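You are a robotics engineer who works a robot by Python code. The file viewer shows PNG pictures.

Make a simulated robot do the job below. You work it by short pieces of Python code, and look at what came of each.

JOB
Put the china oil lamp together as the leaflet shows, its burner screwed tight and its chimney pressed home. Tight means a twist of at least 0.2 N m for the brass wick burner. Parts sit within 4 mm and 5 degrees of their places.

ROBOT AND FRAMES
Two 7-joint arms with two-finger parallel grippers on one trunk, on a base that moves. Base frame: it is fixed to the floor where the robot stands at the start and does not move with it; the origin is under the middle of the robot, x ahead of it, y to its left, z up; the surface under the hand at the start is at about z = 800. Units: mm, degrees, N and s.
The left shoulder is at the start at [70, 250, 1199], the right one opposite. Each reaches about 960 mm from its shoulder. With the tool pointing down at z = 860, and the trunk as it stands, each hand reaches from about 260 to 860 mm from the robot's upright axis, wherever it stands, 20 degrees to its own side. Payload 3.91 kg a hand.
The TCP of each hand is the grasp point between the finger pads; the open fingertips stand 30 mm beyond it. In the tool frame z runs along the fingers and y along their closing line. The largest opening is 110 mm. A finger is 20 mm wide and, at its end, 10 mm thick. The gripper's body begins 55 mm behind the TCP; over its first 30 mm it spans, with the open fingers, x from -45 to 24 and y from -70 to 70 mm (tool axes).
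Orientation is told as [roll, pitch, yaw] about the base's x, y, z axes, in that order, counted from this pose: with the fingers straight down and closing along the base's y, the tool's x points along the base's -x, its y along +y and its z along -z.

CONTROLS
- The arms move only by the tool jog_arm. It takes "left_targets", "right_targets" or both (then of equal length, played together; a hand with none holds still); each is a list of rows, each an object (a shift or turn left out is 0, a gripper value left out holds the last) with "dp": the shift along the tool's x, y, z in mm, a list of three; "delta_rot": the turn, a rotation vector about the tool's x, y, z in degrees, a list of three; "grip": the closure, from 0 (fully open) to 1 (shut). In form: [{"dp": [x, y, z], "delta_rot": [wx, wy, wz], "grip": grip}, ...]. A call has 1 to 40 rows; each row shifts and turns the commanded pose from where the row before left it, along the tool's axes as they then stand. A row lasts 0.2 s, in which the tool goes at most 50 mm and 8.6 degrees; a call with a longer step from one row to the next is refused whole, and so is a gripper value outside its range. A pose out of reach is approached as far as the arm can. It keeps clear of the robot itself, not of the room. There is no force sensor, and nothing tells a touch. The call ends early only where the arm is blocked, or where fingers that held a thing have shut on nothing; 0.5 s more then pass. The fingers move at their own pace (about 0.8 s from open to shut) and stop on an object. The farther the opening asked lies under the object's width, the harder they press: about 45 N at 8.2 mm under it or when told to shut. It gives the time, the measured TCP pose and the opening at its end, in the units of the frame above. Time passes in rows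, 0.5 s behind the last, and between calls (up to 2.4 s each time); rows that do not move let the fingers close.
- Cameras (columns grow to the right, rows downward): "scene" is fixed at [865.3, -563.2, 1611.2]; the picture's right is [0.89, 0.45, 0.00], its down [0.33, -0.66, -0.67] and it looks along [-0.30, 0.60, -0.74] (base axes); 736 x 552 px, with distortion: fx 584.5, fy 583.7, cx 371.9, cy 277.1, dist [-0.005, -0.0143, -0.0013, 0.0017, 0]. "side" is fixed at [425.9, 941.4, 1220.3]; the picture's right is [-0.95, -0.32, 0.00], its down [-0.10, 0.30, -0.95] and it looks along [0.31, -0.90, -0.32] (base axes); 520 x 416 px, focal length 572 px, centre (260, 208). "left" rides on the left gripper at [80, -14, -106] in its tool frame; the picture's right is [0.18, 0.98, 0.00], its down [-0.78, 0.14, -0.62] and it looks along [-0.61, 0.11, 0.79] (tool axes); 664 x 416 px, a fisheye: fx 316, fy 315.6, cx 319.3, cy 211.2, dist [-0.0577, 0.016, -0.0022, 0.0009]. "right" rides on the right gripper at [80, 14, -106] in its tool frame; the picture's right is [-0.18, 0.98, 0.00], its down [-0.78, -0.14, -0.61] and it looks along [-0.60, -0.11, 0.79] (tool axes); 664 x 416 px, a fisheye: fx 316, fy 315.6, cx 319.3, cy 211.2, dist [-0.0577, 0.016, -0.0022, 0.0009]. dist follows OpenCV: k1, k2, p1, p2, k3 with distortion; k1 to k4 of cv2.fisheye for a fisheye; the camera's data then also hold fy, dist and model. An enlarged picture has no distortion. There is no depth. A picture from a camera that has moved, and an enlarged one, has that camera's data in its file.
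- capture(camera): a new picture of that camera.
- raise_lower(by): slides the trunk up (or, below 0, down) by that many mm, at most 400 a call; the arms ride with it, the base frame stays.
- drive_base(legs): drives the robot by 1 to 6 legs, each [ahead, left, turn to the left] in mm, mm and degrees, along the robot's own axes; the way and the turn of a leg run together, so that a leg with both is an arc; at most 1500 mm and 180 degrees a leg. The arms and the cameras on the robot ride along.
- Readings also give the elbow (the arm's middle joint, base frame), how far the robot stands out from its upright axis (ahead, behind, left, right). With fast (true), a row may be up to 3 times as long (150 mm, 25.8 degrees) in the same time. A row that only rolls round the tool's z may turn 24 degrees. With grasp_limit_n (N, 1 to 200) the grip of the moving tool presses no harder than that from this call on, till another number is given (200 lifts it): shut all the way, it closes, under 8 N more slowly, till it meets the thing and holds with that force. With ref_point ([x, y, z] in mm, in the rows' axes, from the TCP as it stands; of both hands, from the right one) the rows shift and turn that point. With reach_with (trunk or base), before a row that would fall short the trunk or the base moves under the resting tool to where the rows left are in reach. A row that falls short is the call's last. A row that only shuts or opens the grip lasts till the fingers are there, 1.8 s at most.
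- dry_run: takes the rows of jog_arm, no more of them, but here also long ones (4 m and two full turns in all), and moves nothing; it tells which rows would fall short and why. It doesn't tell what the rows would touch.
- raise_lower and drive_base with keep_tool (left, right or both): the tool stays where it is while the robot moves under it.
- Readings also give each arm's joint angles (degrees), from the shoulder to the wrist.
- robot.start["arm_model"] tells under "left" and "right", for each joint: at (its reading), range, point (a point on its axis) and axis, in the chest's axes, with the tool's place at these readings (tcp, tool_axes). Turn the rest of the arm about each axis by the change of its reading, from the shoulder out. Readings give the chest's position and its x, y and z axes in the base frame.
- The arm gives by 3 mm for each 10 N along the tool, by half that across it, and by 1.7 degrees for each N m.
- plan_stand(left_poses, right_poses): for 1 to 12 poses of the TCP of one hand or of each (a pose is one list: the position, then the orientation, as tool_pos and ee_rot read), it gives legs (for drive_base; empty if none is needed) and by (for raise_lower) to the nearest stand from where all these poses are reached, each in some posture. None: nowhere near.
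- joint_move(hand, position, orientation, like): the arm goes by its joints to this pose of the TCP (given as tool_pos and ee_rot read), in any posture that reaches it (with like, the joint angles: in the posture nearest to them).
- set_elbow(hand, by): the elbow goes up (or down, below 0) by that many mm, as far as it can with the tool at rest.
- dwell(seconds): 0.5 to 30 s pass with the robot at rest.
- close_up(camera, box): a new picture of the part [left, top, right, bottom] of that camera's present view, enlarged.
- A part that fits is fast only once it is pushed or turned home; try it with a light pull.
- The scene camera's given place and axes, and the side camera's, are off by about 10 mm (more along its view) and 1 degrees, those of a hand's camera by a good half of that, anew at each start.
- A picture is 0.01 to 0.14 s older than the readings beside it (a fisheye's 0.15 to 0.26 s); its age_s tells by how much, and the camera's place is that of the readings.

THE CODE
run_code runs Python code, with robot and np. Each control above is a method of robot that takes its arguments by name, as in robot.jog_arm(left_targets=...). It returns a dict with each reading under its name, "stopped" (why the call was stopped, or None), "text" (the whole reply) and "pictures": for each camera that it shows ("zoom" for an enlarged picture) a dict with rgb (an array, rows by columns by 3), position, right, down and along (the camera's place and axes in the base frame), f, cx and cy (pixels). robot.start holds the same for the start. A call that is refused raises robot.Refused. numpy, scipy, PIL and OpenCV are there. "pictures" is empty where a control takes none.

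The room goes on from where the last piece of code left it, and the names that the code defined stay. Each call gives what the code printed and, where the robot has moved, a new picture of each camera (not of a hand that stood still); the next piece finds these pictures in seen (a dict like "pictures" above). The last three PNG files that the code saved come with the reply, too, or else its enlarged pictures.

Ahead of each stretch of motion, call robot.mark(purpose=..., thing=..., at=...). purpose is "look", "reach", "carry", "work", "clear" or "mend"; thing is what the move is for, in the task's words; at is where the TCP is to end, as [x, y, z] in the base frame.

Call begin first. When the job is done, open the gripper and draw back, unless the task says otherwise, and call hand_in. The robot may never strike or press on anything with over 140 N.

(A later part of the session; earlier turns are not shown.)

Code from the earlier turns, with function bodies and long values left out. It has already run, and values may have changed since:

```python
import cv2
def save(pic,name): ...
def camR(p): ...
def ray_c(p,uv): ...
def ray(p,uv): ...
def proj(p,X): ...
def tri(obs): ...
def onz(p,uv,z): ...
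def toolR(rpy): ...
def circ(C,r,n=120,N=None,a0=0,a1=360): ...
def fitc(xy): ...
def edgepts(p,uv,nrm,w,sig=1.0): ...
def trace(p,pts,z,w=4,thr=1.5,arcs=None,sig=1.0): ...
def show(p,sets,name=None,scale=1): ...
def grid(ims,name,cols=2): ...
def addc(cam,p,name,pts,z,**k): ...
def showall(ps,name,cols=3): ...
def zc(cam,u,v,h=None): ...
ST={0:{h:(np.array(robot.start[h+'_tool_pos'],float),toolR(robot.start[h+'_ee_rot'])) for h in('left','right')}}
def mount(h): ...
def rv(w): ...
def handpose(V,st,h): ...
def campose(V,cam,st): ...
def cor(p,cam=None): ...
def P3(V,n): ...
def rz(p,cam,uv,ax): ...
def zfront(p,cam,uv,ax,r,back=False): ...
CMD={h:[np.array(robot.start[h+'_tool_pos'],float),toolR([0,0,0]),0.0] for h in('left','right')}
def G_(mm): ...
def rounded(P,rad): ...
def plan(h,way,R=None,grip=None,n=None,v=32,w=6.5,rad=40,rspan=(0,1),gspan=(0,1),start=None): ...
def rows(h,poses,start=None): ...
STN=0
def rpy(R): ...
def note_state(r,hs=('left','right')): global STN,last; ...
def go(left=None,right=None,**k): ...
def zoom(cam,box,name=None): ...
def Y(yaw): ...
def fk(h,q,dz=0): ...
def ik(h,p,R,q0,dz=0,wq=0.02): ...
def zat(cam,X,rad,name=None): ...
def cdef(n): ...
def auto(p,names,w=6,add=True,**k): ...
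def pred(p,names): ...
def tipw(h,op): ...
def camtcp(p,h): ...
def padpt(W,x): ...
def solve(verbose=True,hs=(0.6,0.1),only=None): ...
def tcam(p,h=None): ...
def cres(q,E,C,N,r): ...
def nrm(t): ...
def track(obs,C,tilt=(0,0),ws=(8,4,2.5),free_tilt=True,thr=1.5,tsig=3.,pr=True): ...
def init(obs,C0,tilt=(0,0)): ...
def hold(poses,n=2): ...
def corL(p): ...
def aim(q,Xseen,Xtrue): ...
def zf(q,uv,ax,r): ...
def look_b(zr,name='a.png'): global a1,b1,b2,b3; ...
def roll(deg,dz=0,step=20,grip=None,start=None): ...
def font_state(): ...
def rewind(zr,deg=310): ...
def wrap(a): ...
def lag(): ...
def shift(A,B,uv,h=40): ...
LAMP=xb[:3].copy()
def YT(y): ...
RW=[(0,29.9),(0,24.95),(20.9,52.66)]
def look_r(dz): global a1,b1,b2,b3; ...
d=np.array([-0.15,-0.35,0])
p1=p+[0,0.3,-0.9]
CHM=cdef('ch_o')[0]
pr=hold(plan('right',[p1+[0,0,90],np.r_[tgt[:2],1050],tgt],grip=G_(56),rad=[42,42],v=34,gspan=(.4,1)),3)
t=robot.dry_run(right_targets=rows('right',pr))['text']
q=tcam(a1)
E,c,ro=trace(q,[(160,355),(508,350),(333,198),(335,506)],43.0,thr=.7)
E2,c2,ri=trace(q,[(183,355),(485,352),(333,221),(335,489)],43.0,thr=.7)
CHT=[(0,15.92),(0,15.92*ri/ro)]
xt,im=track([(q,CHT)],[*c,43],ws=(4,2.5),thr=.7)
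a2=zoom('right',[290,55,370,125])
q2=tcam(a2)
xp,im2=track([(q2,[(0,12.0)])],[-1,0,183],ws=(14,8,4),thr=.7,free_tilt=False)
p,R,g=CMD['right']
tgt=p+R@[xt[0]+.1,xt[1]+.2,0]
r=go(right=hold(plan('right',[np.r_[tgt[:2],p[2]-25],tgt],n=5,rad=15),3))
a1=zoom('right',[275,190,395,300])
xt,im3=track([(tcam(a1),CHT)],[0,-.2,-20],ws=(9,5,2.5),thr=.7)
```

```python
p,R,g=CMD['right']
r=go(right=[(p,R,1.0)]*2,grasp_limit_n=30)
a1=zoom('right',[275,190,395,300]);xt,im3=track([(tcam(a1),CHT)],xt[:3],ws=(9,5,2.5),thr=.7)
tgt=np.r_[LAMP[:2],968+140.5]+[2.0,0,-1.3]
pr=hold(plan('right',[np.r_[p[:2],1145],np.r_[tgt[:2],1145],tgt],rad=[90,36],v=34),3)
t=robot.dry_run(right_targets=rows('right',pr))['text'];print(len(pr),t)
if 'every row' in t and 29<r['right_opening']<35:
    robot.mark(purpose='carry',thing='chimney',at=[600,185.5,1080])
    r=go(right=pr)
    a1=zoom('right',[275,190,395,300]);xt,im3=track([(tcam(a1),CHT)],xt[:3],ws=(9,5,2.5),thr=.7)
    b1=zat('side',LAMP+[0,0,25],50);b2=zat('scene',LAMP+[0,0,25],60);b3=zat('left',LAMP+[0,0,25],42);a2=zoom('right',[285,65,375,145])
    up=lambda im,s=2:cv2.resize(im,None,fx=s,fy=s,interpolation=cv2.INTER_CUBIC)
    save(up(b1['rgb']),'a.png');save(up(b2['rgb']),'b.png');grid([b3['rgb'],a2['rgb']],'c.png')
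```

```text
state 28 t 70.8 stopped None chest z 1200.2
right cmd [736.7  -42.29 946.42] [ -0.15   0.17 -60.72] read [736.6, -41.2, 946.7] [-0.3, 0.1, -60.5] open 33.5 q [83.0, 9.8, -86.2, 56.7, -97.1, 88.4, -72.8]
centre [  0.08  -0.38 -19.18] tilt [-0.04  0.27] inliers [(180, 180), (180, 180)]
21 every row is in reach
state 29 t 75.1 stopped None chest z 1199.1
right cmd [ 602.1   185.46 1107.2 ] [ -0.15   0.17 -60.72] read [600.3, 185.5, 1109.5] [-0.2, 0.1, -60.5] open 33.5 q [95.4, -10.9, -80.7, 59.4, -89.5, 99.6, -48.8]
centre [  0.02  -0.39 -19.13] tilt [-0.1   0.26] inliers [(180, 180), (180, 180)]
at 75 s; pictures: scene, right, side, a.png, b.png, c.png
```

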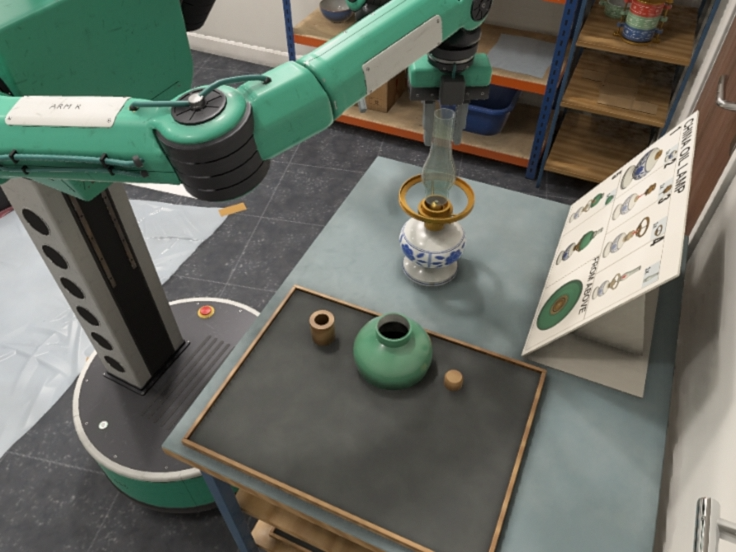

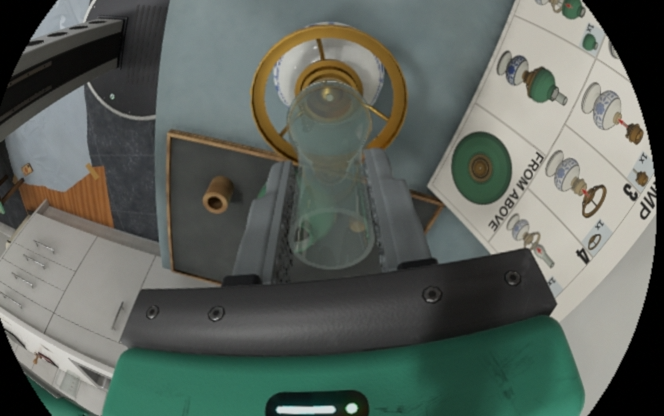

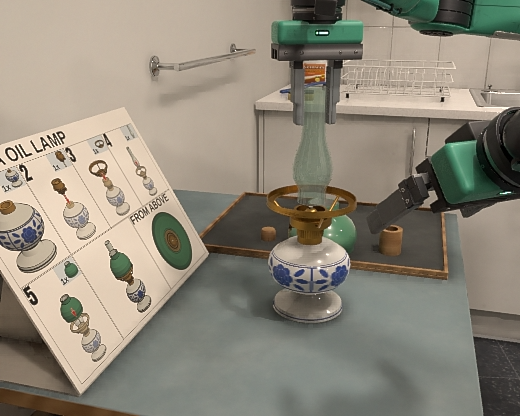

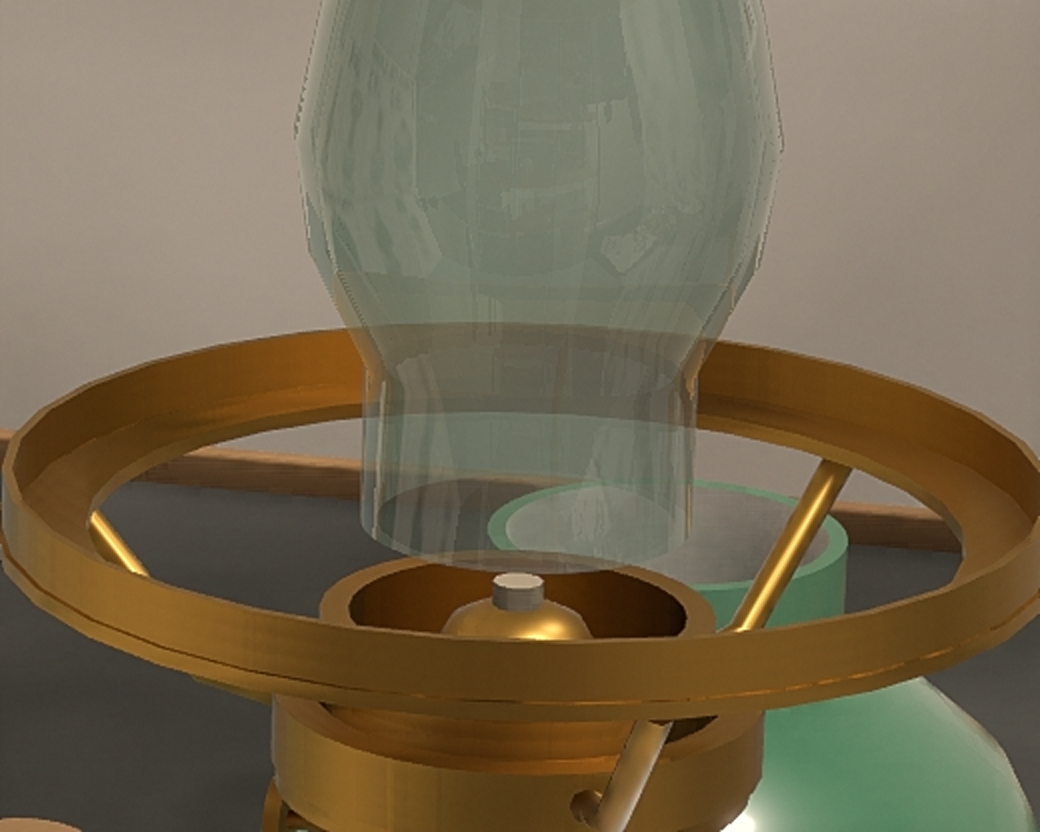

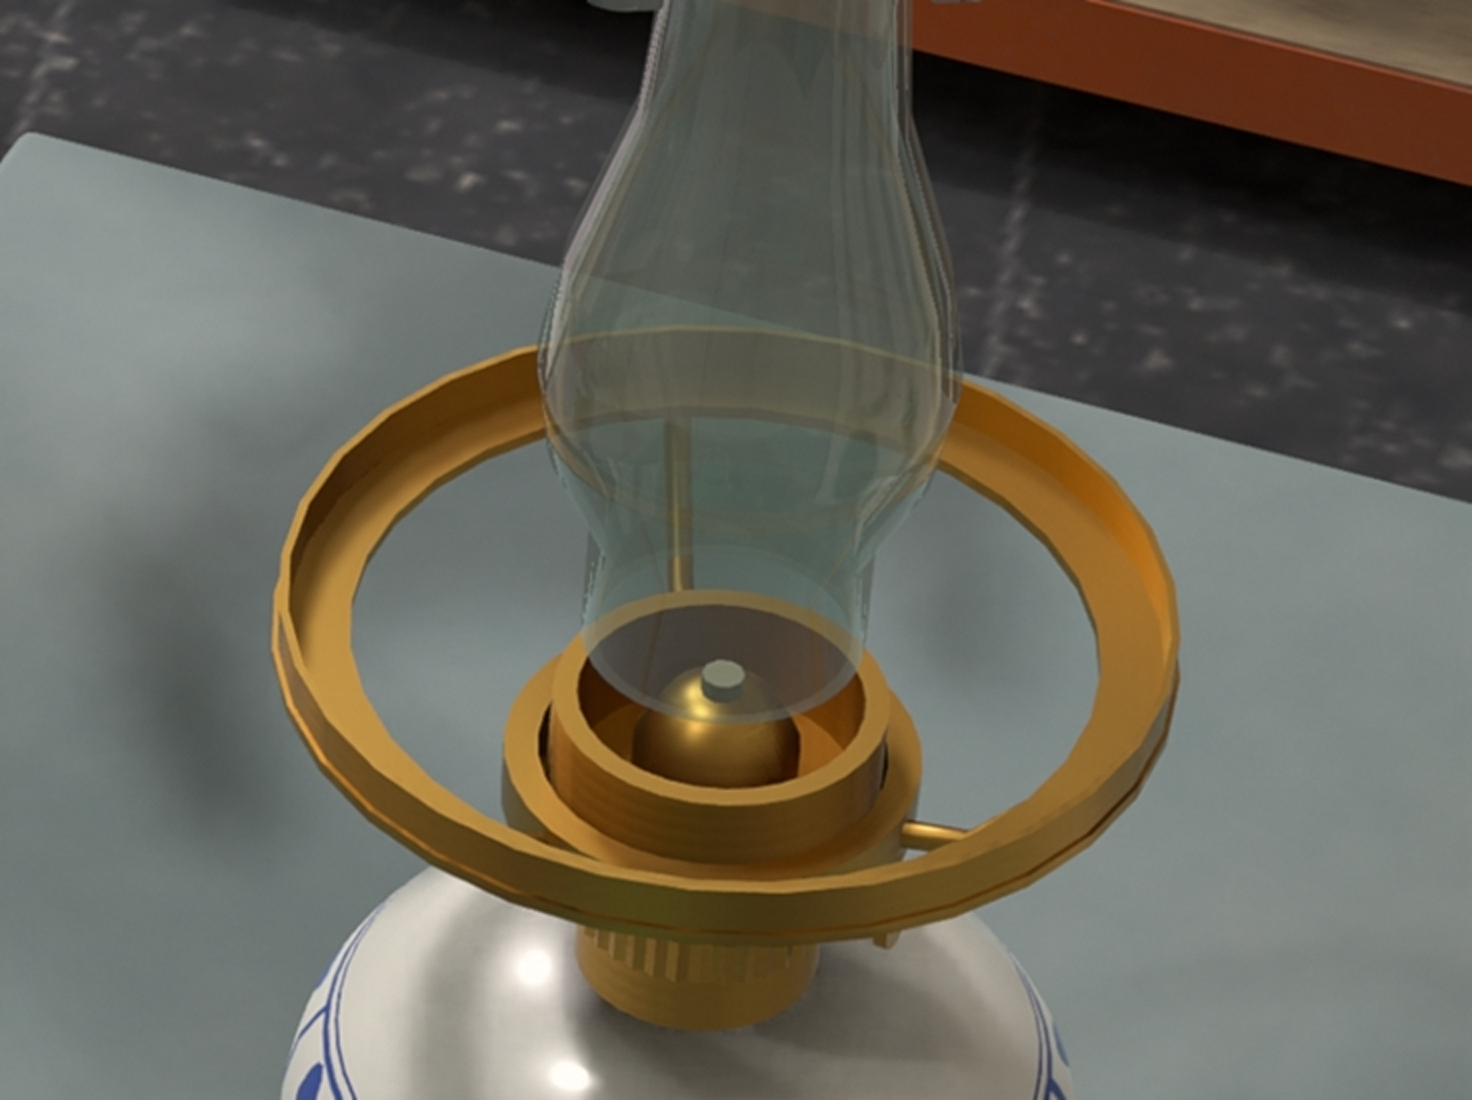

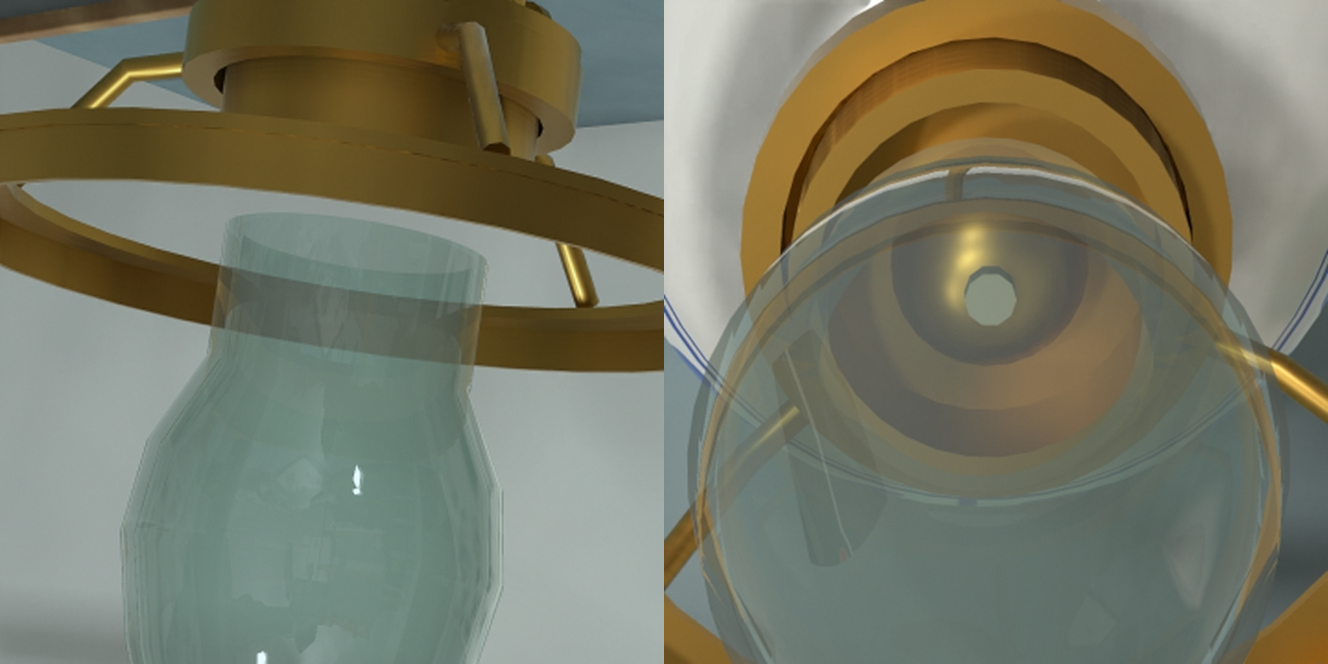

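```python
qs,qc=cor(b1),cor(b2)
xs,_=track([(qs,[(0,23.95,(193,373)),(0,20.43,(193,373))]),(qc,[(0,23.95),(0,20.43)])],LAMP,ws=(3,2.5),free_tilt=False)
h=lambda a:np.array(a)/2-.25
C=init([(qs,h([(360,520),(692,532),(525,575)]),0,20),(qc,h([(583,630),(866,645),(725,725)]),0,20)],[600,185,968]);print(C)
xf,im=track([(qs,[(0,20,(20,186)),(0,18,(220,350))]),(qc,[(0,20,(215,365)),(0,18,(215,365))])],C,ws=(2.5,2),free_tilt=False,thr=.7)
ql=corL(b3)
def mid(q,uv,ax):
    d=ray(q,uv);o=q['position'];t=((np.array(ax)[:2]-o[:2])*d[:,:2]).sum(1)/(d[:,:2]**2).sum(1);X=o+d*t[:,None];return X.mean(0),np.linalg.norm((X[0]-X[1])[:2])/2
def sil(q,ax,r,zs,w=5):
    """sideways offset of an upright cylinder from the axis ax, by its two outlines"""
    v=np.array(ax[:2])-q['position'][:2];v/=np.linalg.norm(v);s=np.array([-v[1],v[0]]);out=[]
    for sg in(-1,1):
        U=proj(q,[[*(ax[:2]+sg*r*s),z] for z in zs]);T=U[-1]-U[0];n=np.array([T[1],-T[0]])/np.linalg.norm(T)
        E,st=edgepts(q,U,[n]*len(U),w);d=ray(q,E);o=q['position'];t=((ax[:2]-o[:2])*d[:,:2]).sum(1)/(d[:,:2]**2).sum(1);X=o+d*t[:,None];out.append(np.median((X[:,:2]-ax[:2])@s))
    return s,round(np.mean(out),2),round((out[1]-out[0])/2,2)
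print('left: cup',mid(ql,[(224,95),(536,140)],LAMP),'foot',mid(ql,[(219,255),(484,292)],LAMP))
print('left cup',sil(ql,LAMP,23.95,np.linspace(947.5,950.5,10),8),'foot',sil(ql,LAMP,20,np.linspace(970,984,20),9))
print('side foot',sil(qs,LAMP,20,np.linspace(970,984,20)),'scene foot',sil(qc,LAMP,20,np.linspace(970,980,20),3))
c1=zat('side',[600,185,1125],40);c2=zat('scene',[600,185,1125],40)
xtop,im2=track([(cor(c1),CHT[:1]),(cor(c2),CHT)],[600,185.5,1128],ws=(4,2.5,2),free_tilt=False,thr=.7)
xk,im4=track([(tcam(a2),[(0,23.95),(0,20.43)])],[0,0,152.5],ws=(8,5,3),free_tilt=False,thr=.7)
grid(im+im2+im4,'a.png')
```

```text
centre [600.07 185.54 956.5 ] tilt [0. 0.] inliers [(89, 90), (84, 88), (171, 180), (180, 180)]
[599.55 185.26 967.82]
centre [599.53 185.04 968.03] tilt [0. 0.] inliers [(79, 83), (56, 66), (72, 75), (68, 75)]
left: cup (array([599.68, 187.19, 947.52]), np.float64(23.744130614138687)) foot (array([599.29, 186.18, 971.54]), np.float64(20.12007308845983))
left cup (array([0.7 , 0.71]), np.float64(0.96), np.float64(23.8)) foot (array([0.7 , 0.71]), np.float64(0.06), np.float64(20.0))
side foot (array([0.97, 0.23]), np.float64(-0.66), np.float64(19.92)) scene foot (array([-0.95, -0.33]), np.float64(0.58), np.float64(20.01))
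centre [ 599.52  184.61 1127.97] tilt [0. 0.] inliers [(150, 178), (169, 180), (169, 180)]
centre [ -0.14   1.13 151.71] tilt [0. 0.] inliers [(144, 146), (179, 180)]
at 75 s; pictures: a.png
```

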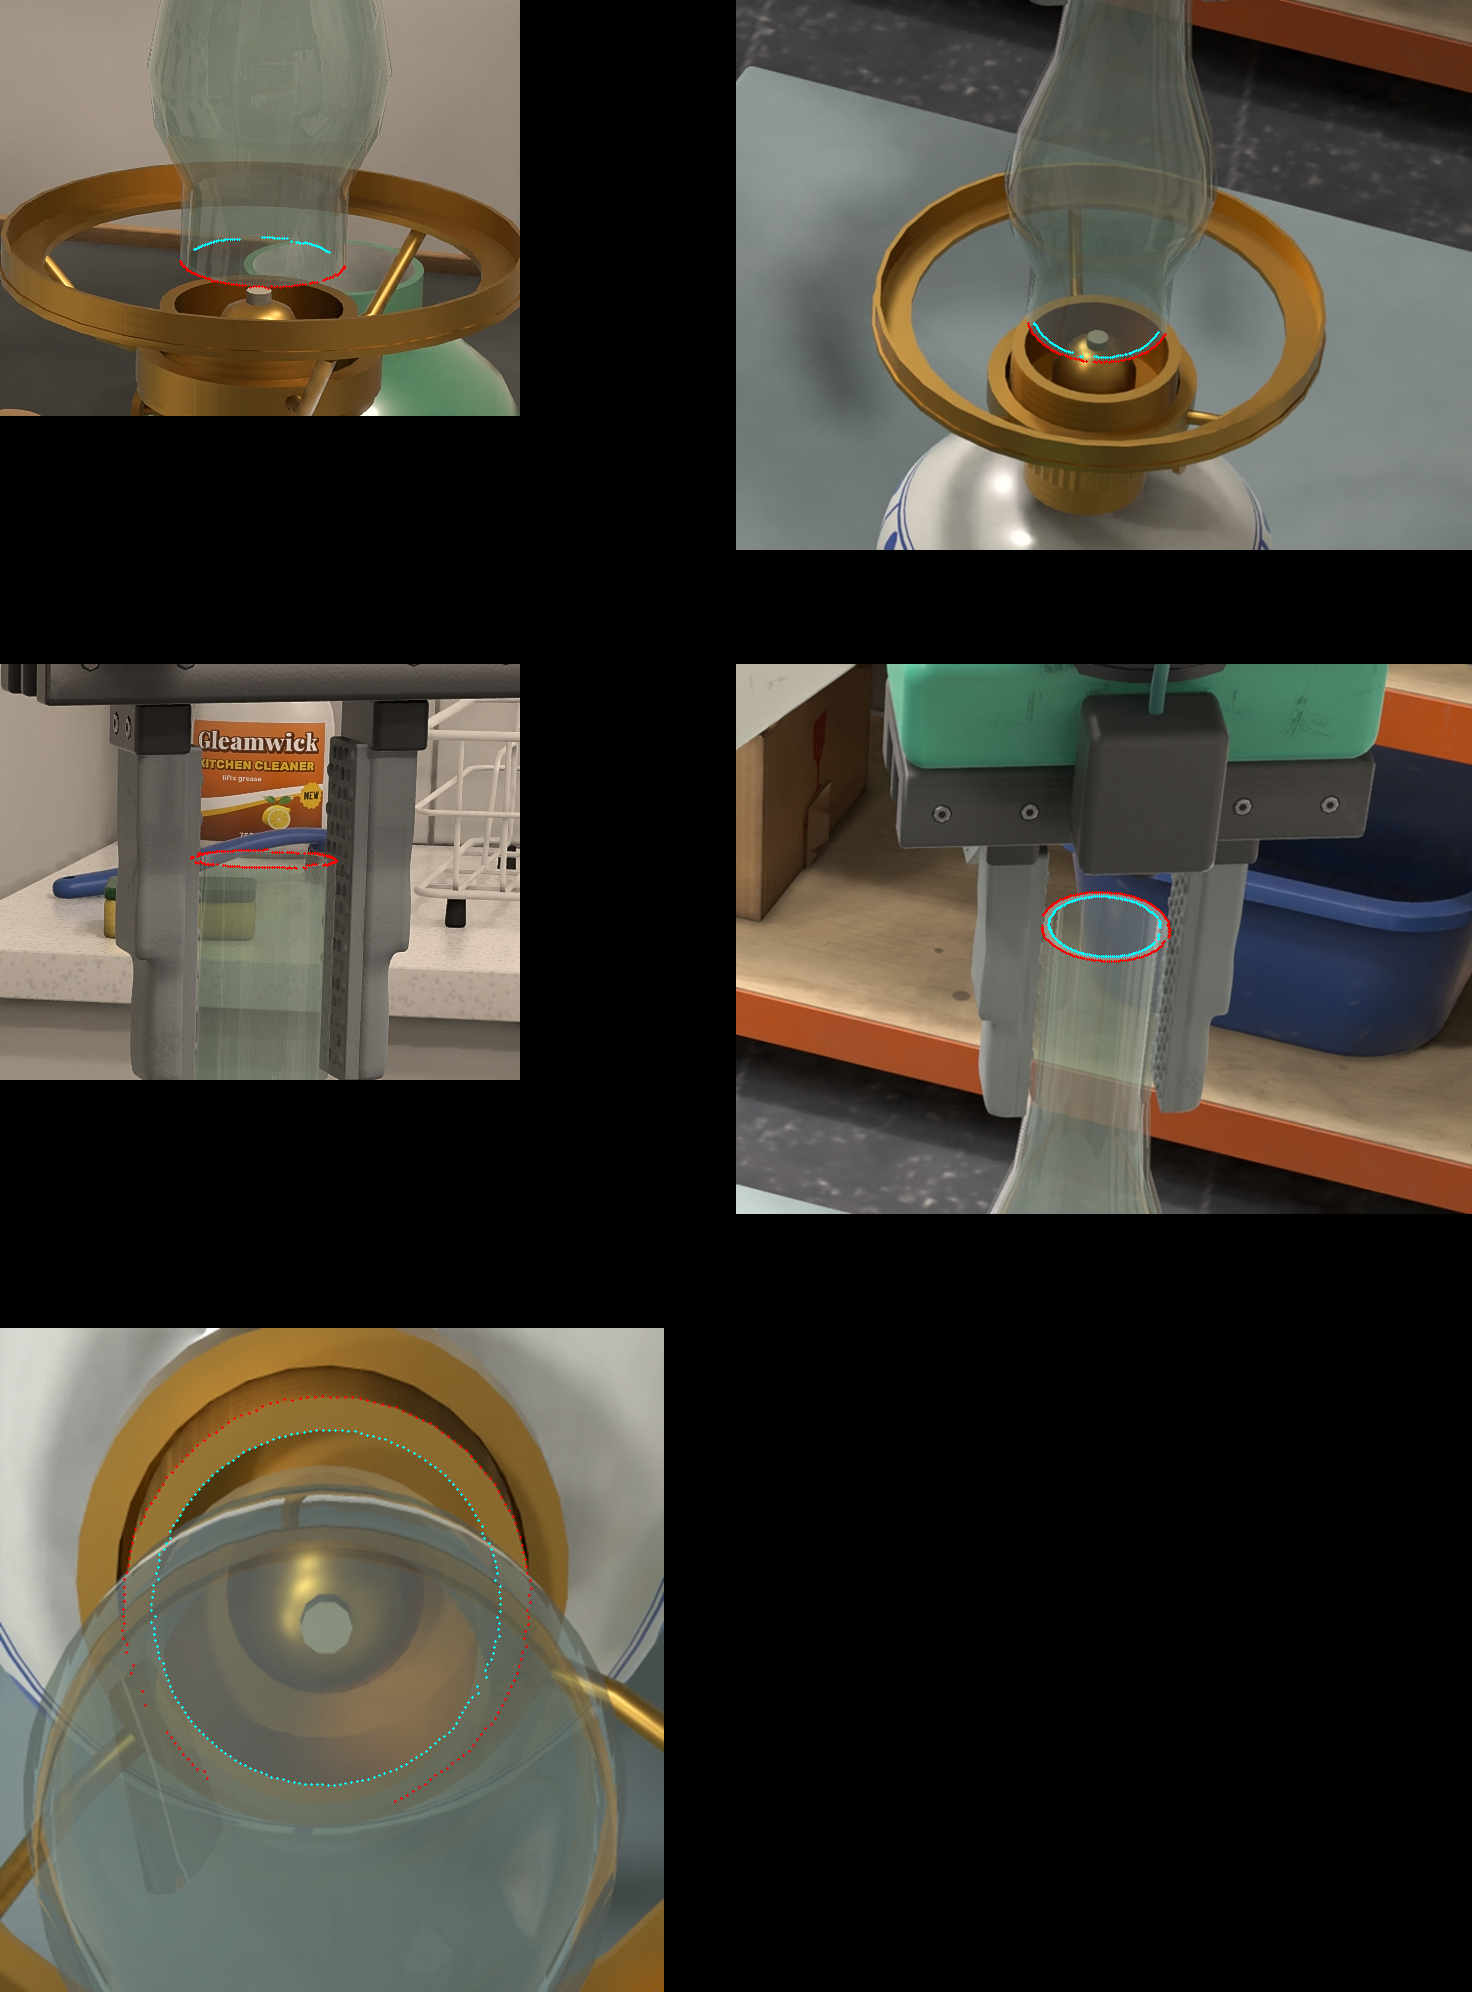

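```python
LAMP=xs[:3].copy()
print('cup floor z',zfront(b2,'scene',h([(612,716),(630,708),(803,711),(835,735)]),LAMP[:2],20.43,back=True))
def look_c(zb,foot=True):
    global a1,b1,b2,b3,c1,c2,xt,xtop,xf,xs
    a1=zoom('right',[275,190,395,300]);print('in hand',end=' ');xt,im3=track([(tcam(a1),CHT)],xt[:3],ws=(9,5,2.5),thr=.7)
    b1=zat('side',LAMP+[0,0,15],50);b2=zat('scene',LAMP+[0,0,15],60);qs,qc=cor(b1),cor(b2)
    print('cup',end=' ');xs,im=track([(qs,[(0,23.95,(193,373))]),(qc,[(0,23.95)])],LAMP,ws=(3,2.5),free_tilt=False)
    if foot: print('foot',end=' ');xf,im=track([(qs,[(0,18,(220,350))]),(qc,[(0,20,(215,365)),(0,18,(215,365))])],[*LAMP[:2],zb],ws=(2.5,2),free_tilt=False,thr=.7)
    c1=zat('side',[600,185,zb+160],40);c2=zat('scene',[600,185,zb+160],40)
    print('top',end=' ');xtop,im2=track([(cor(c1),CHT[:1]),(cor(c2),CHT)],[600,185.2,zb+160],ws=(4,2.5,2),free_tilt=False,thr=.7)
    print('foot depth in cup',round(xs[2]-(xtop[2]-159.95),2))
    grid(im+im2,'a.png')
p,R,g=CMD['right'];d=np.array([0.53,0.7,0])
robot.mark(purpose='carry',thing='chimney',at=[600,185.5,1080])
r=go(right=hold([(p+d+[0,0,-z],R,g) for z in (2.5,6.5,9)],3))
look_c(959.2)
print('side foot',sil(cor(b1),LAMP,20,np.linspace(964,976,20)),'scene foot',sil(cor(b2),LAMP,20,np.linspace(968,974,20),3))
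```

```text
cup floor z [939.8  939.62 941.33 941.59]
state 30 t 76.4 stopped None chest z 1199.1
right cmd [ 602.63  186.16 1098.2 ] [ -0.15   0.17 -60.72] read [601.5, 187.3, 1099.6] [-0.2, 0.1, -60.5] open 33.5 q [94.7, -10.9, -81.2, 59.4, -89.9, 99.0, -48.8]
in hand centre [  0.04  -0.39 -19.15] tilt [-0.08  0.25] inliers [(180, 180), (178, 178)]
cup centre [600.07 185.51 956.48] tilt [0. 0.] inliers [(79, 90), (169, 180)]
foot centre [600.39 186.06 958.87] tilt [0. 0.] inliers [(55, 66), (75, 75), (75, 75)]
top centre [ 600.33  185.76 1118.82] tilt [0. 0.] inliers [(166, 176), (167, 180), (171, 180)]
foot depth in cup -2.39
side foot (array([0.97, 0.23]), np.float64(0.37), np.float64(19.97)) scene foot (array([-0.95, -0.33]), np.float64(-0.46), np.float64(19.95))
at 76 s; pictures: scene, right, side, a.png
```

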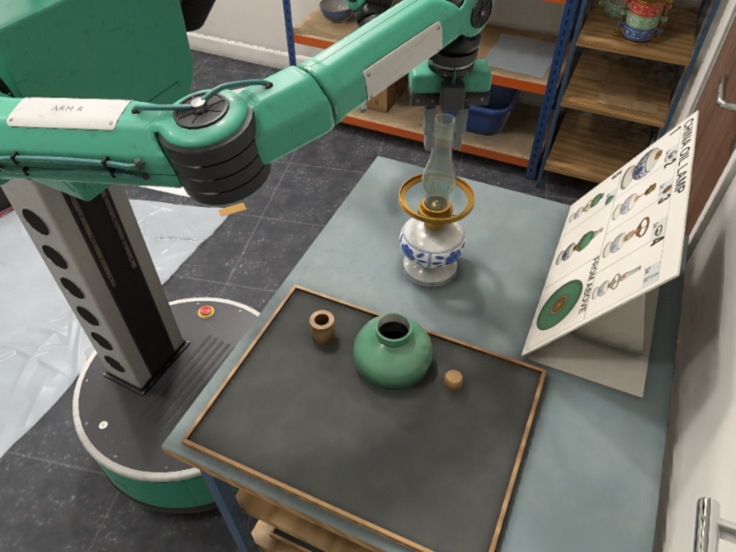

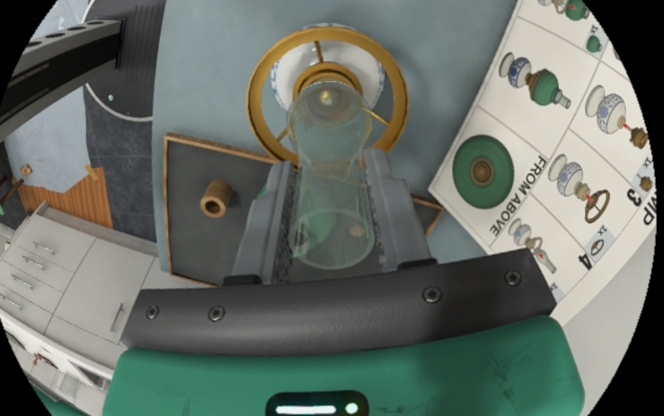

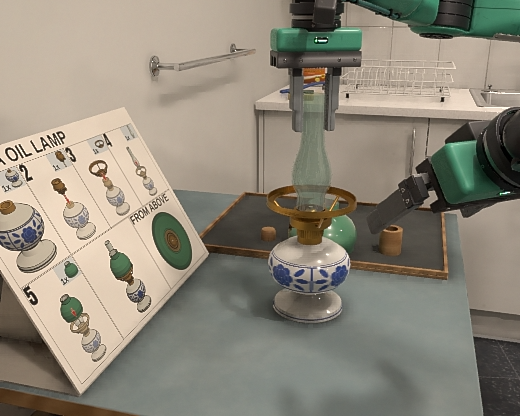

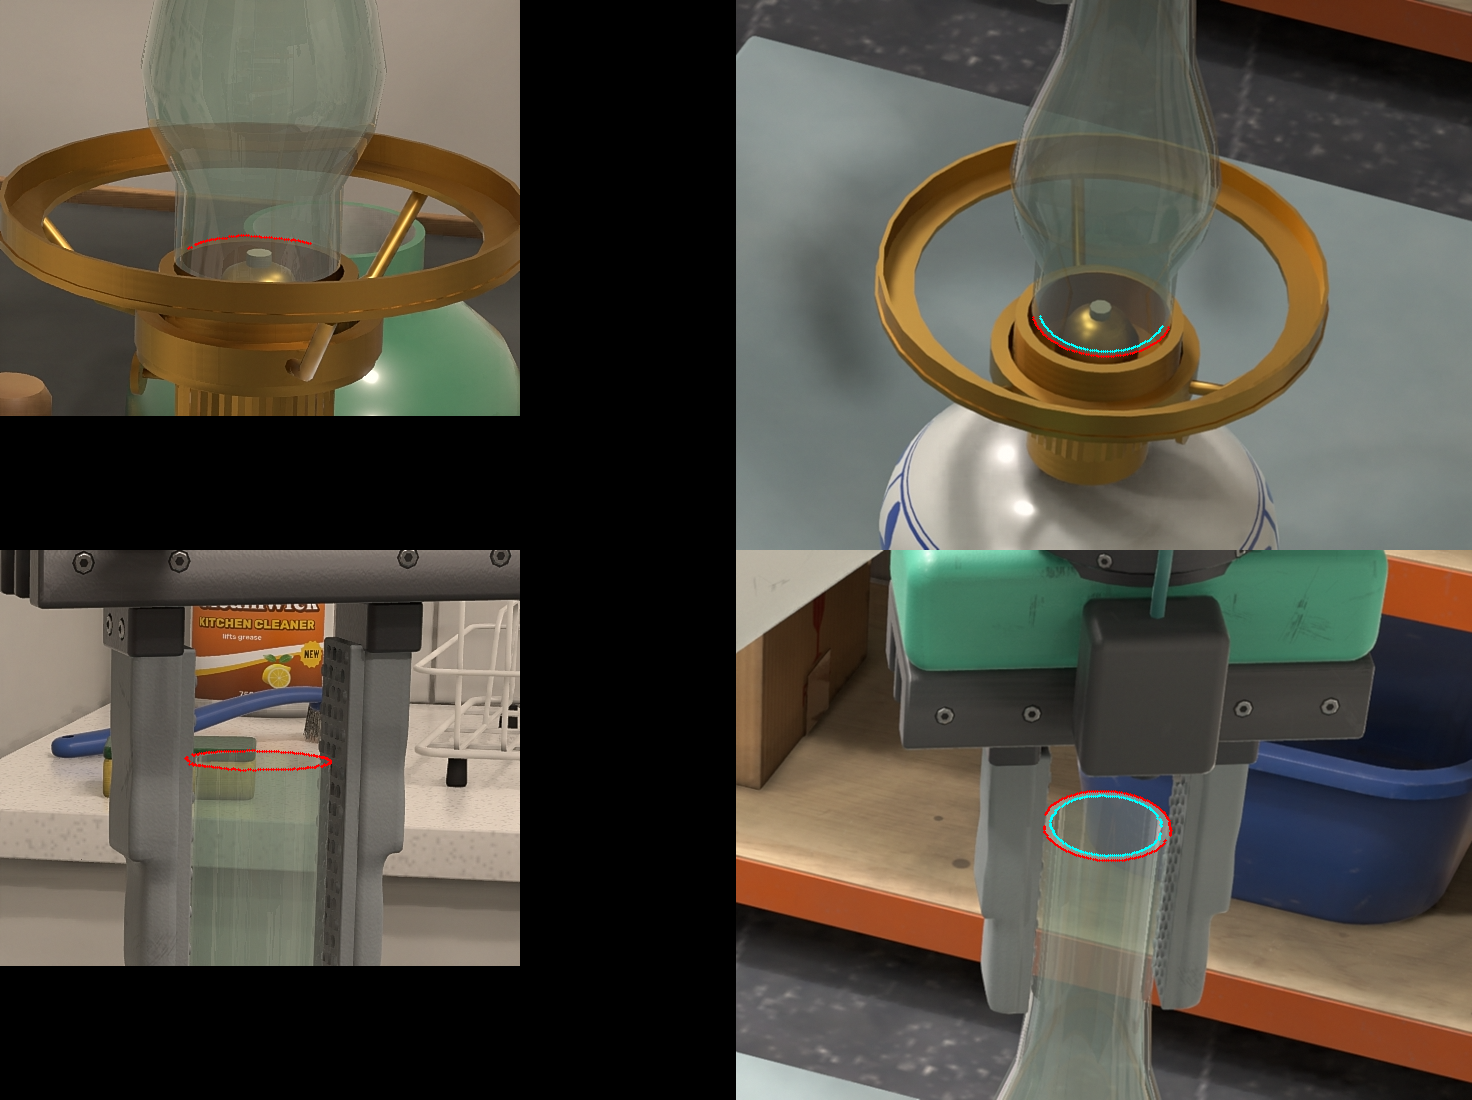

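```python
p,R,g=CMD['right'];d=np.array([-0.27,-0.4,0]);ZFREE=p[2]-958.87
r=go(right=hold([(p+d+[0,0,-z],R,g) for z in (.7,2,4,7)],2))
look_c(last['right_tool_pos'][2]-140.7);print('depth if free',956.5-(CMD['right'][0][2]-ZFREE))
```

```text
state 31 t 77.7 stopped None chest z 1199.1
right cmd [ 602.36  185.76 1091.2 ] [ -0.15   0.17 -60.72] read [600.6, 188.0, 1091.7] [-0.2, 0.0, -60.5] open 33.5 q [94.1, -11.0, -81.7, 59.6, -90.2, 98.5, -48.7]
in hand centre [  0.07  -0.39 -19.17] tilt [-0.06  0.27] inliers [(180, 180), (180, 180)]
cup centre [600.07 185.49 956.5 ] tilt [0. 0.] inliers [(87, 90), (171, 180)]
foot centre [600.14 186.21 951.54] tilt [0. 0.] inliers [(51, 66), (51, 68), (24, 69)]
top centre [ 600.31  186.05 1111.49] tilt [0. 0.] inliers [(155, 168), (168, 180), (171, 180)]
foot depth in cup 4.96
depth if free 4.6299999999999955
at 78 s; pictures: scene, right, side, a.png
```

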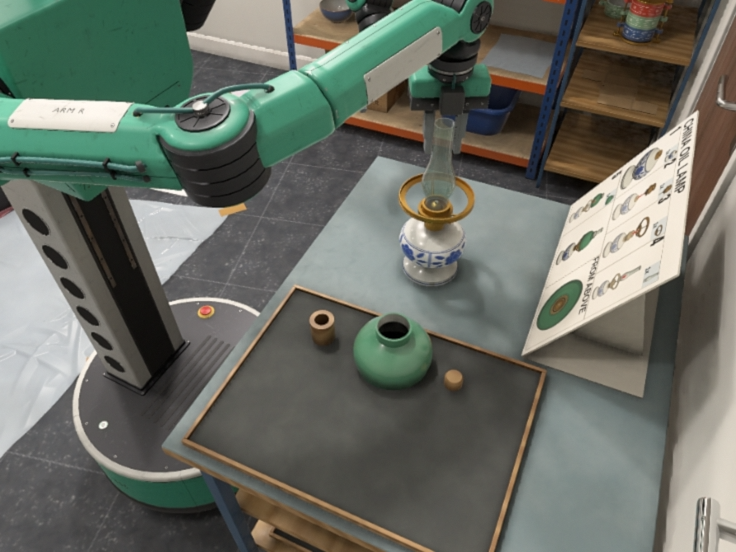

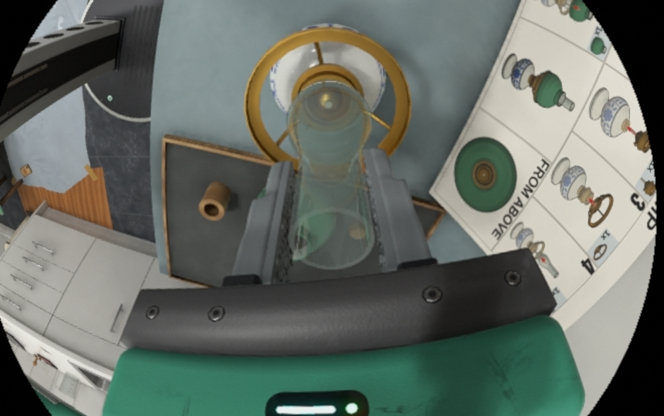

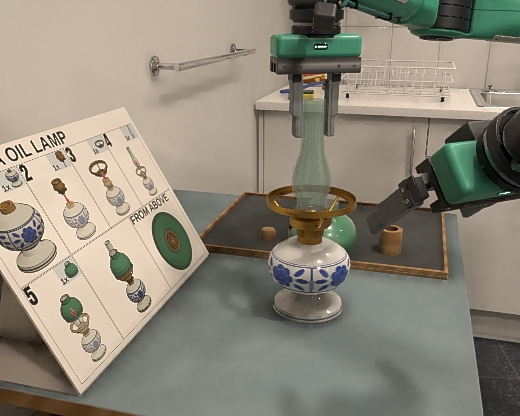

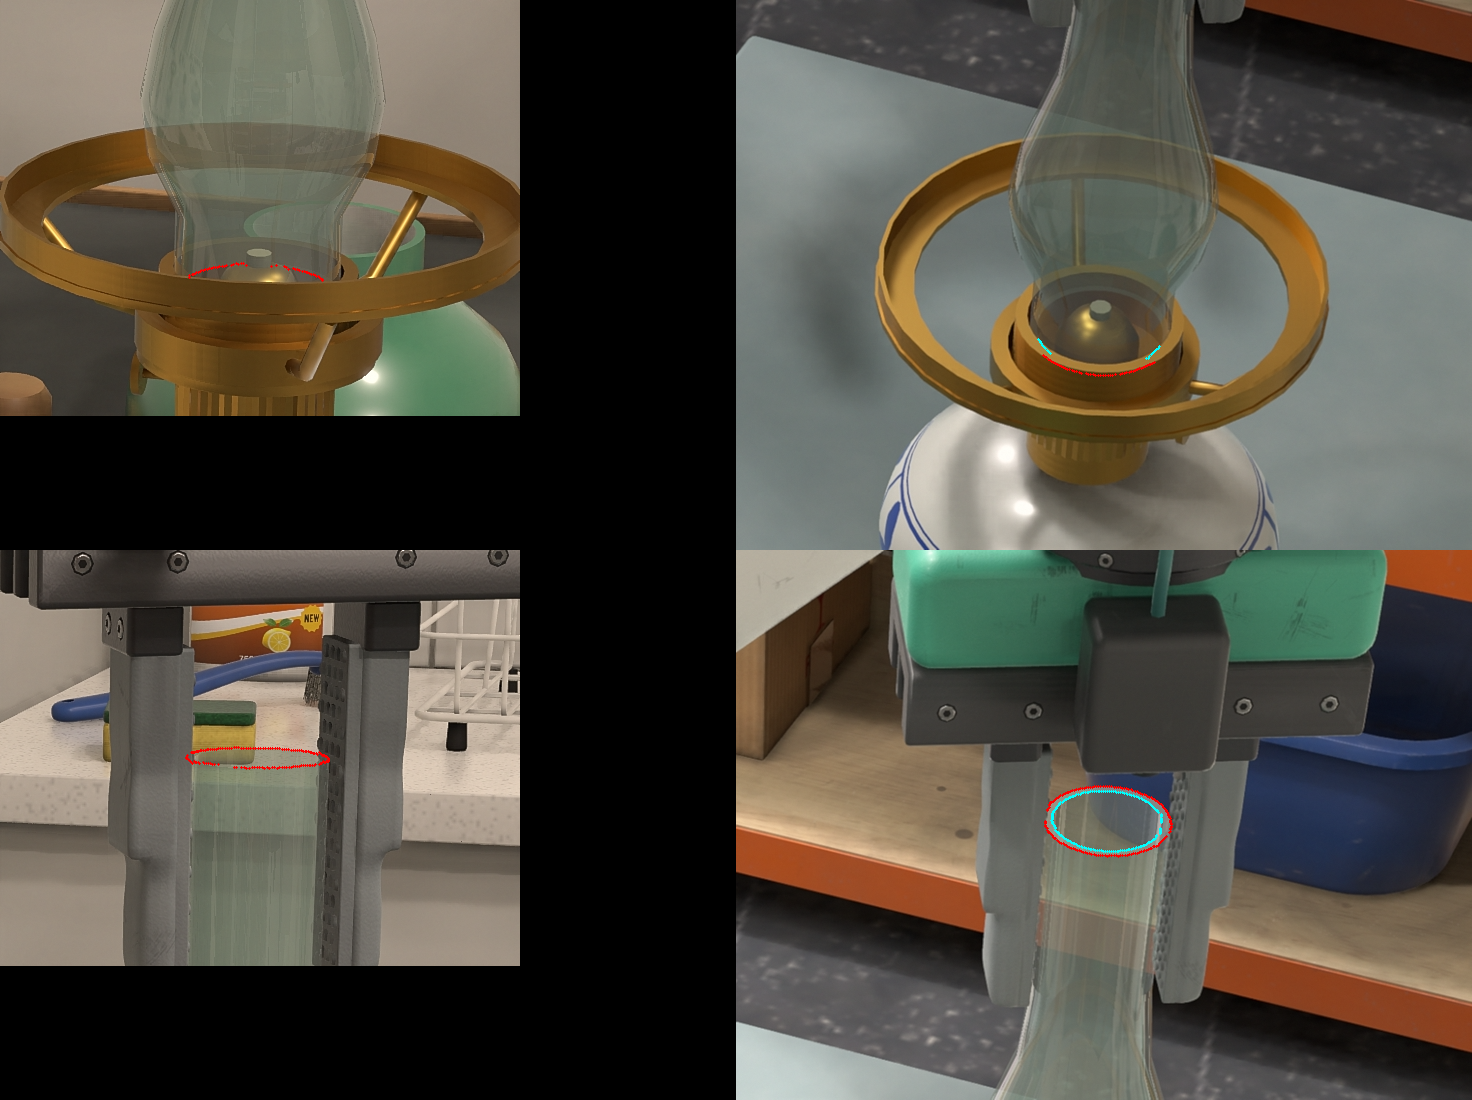

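```python
p,R,g=CMD['right'];d=np.array([-0.1,-0.4,0]);ZFREE=p[2]-951.54
robot.mark(purpose='work',thing='chimney',at=[600,185.5,1081])
r=go(right=hold([(p+d+[0,0,-z],R,g) for z in (2,5,8,11,13,15)],2))
look_c(last['right_tool_pos'][2]-140.5,False);print('depth if free',956.5-(CMD['right'][0][2]-ZFREE))
```

```text
state 32 t 79.4 stopped None chest z 1198.0
right cmd [ 602.26  185.36 1076.2 ] [ -0.15   0.17 -60.72] read [599.8, 187.1, 1081.4] [-0.1, 0.1, -60.5] open 33.5 q [93.2, -10.6, -82.3, 60.3, -90.7, 97.6, -48.5]
in hand centre [  0.03  -0.37 -19.14] tilt [-0.07  0.27] inliers [(180, 180), (180, 180)]
cup centre [600.05 185.46 956.48] tilt [0. 0.] inliers [(86, 90), (172, 180)]
top centre [ 599.77  185.2  1100.46] tilt [0. 0.] inliers [(160, 170), (169, 180), (168, 180)]
foot depth in cup 15.98
depth if free 19.960000000000036
at 79 s; pictures: scene, right, side, a.png
```

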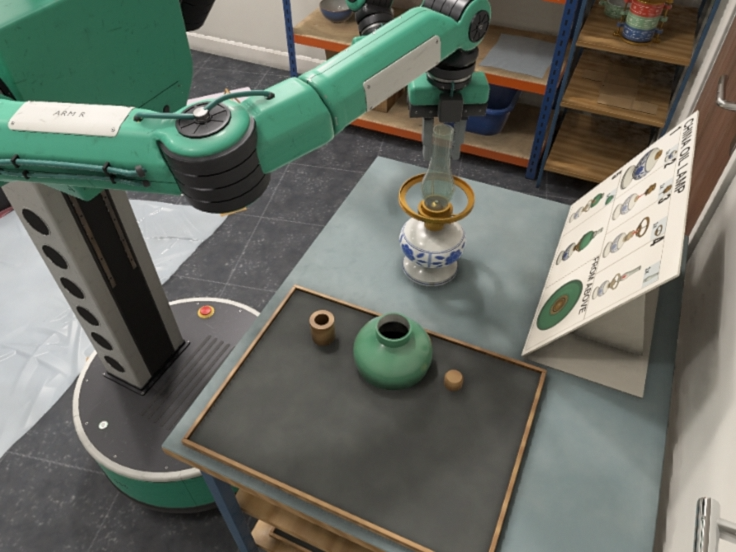

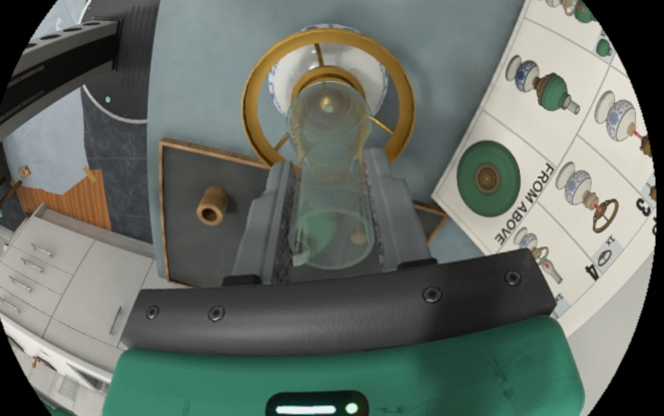

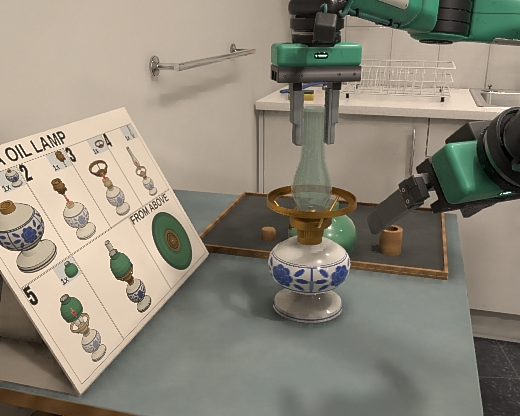

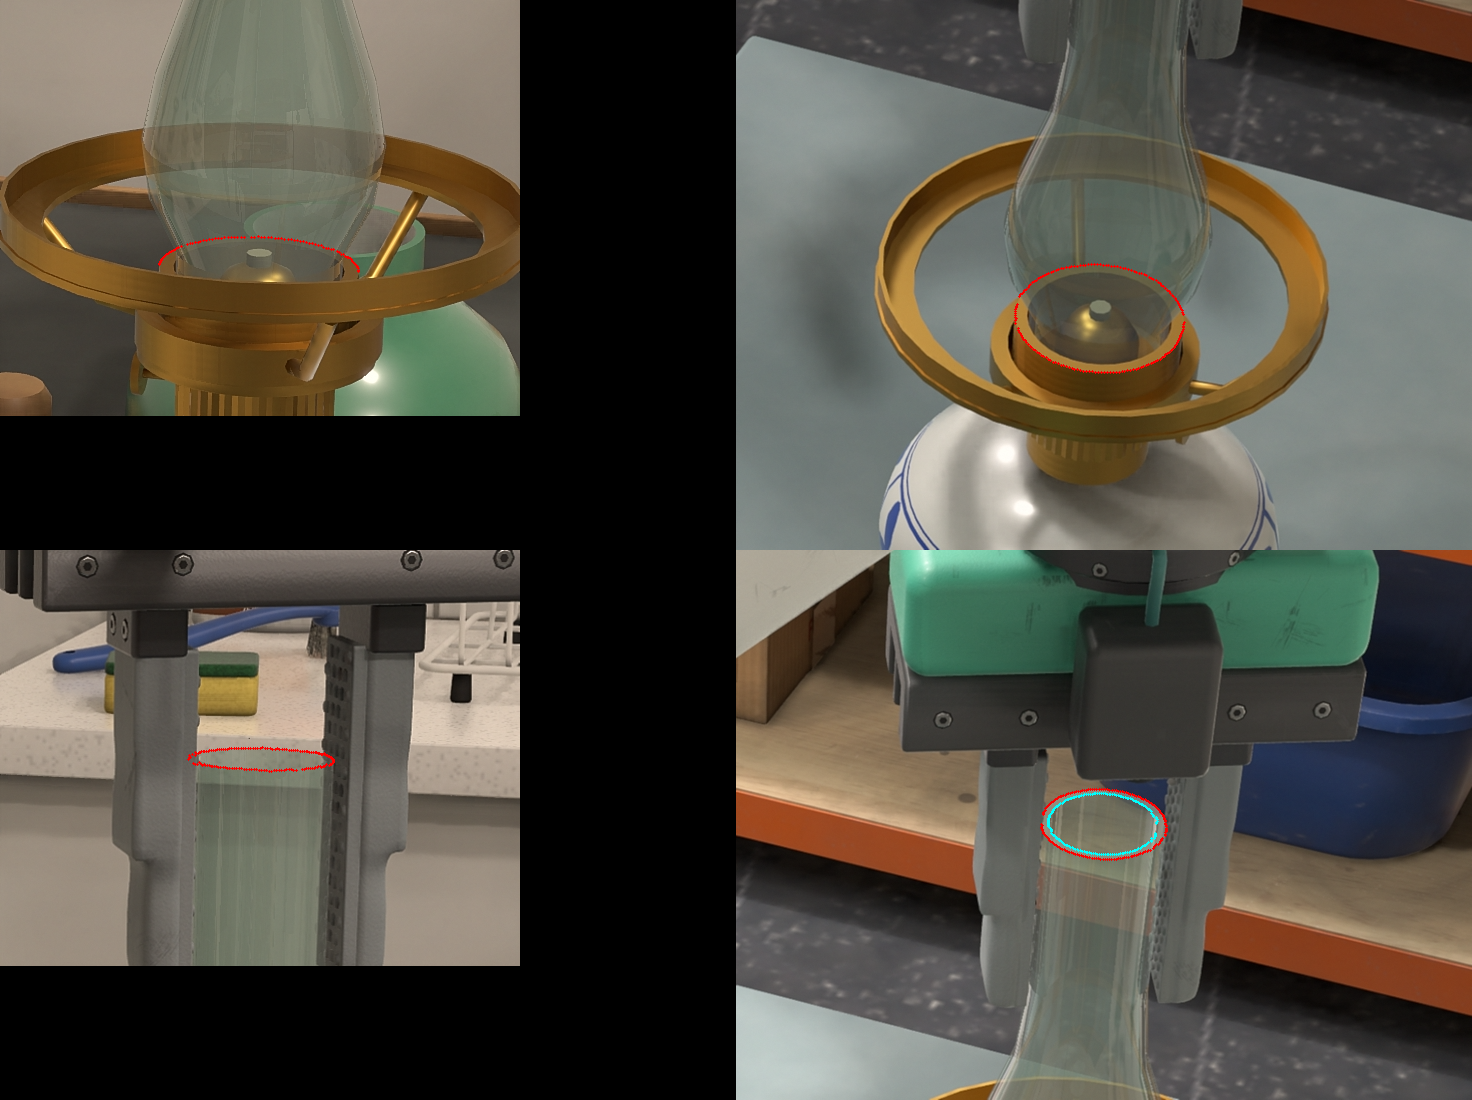

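```python
p,R,g=CMD['right']
robot.mark(purpose='work',thing='chimney',at=[600,185.5,1081])
r=go(right=hold([(p+[0.1,0.1,-z],R,g) for z in (2,4)],2))
look_c(940.5,False);print('depth if free',956.5-(CMD['right'][0][2]-ZFREE))
slip=-19.15-xt[2];zn=xtop[2]-159.95+ZFREE-slip;print('slip',slip,'neutral',zn)
if abs(slip)<0.5 and not r['stopped']:
    p,R,g=CMD['right']
    r=go(right=hold([(np.r_[p[:2],z],R,g) for z in (zn-5,zn-2,zn,zn+1.7)],3))
    look_c(940.8,False);print('depth if free',956.5-(CMD['right'][0][2]-ZFREE))
```

```text
state 33 t 80.3 stopped None chest z 1198.2
right cmd [ 602.36  185.46 1072.2 ] [ -0.15   0.17 -60.72] read [600.0, 187.1, 1081.3] [0.1, 0.2, -60.7] open 33.5 q [93.2, -10.6, -82.3, 60.0, -90.8, 97.4, -48.6]
in hand centre [  0.06  -0.21 -19.19] tilt [-0.18  0.06] inliers [(180, 180), (180, 180)]
cup centre [600.08 185.47 956.46] tilt [0. 0.] inliers [(86, 90), (172, 180)]
top centre [ 600.07  185.36 1100.43] tilt [0. 0.] inliers [(153, 162), (174, 180), (168, 180)]
foot depth in cup 15.98
depth if free 23.960000000000036
slip 0.0421597517350385 neutral 1080.1018500563782
state 34 t 81.8 stopped None chest z 1198.7
right cmd [ 602.36  185.46 1081.8 ] [ -0.15   0.17 -60.72] read [600.1, 187.2, 1081.3] [0.0, 0.2, -60.7] open 33.5 q [93.3, -10.4, -82.2, 60.5, -90.7, 97.5, -48.3]
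in hand centre [  0.08  -0.21 -19.22] tilt [-0.18  0.07] inliers [(180, 180), (180, 180)]
cup centre [600.1  185.48 956.51] tilt [0. 0.] inliers [(86, 90), (173, 180)]
top centre [ 600.19  185.46 1100.49] tilt [0. 0.] inliers [(163, 169), (172, 180), (171, 180)]
foot depth in cup 15.97
depth if free 14.358149943621811
at 82 s; pictures: scene, side, a.png
```

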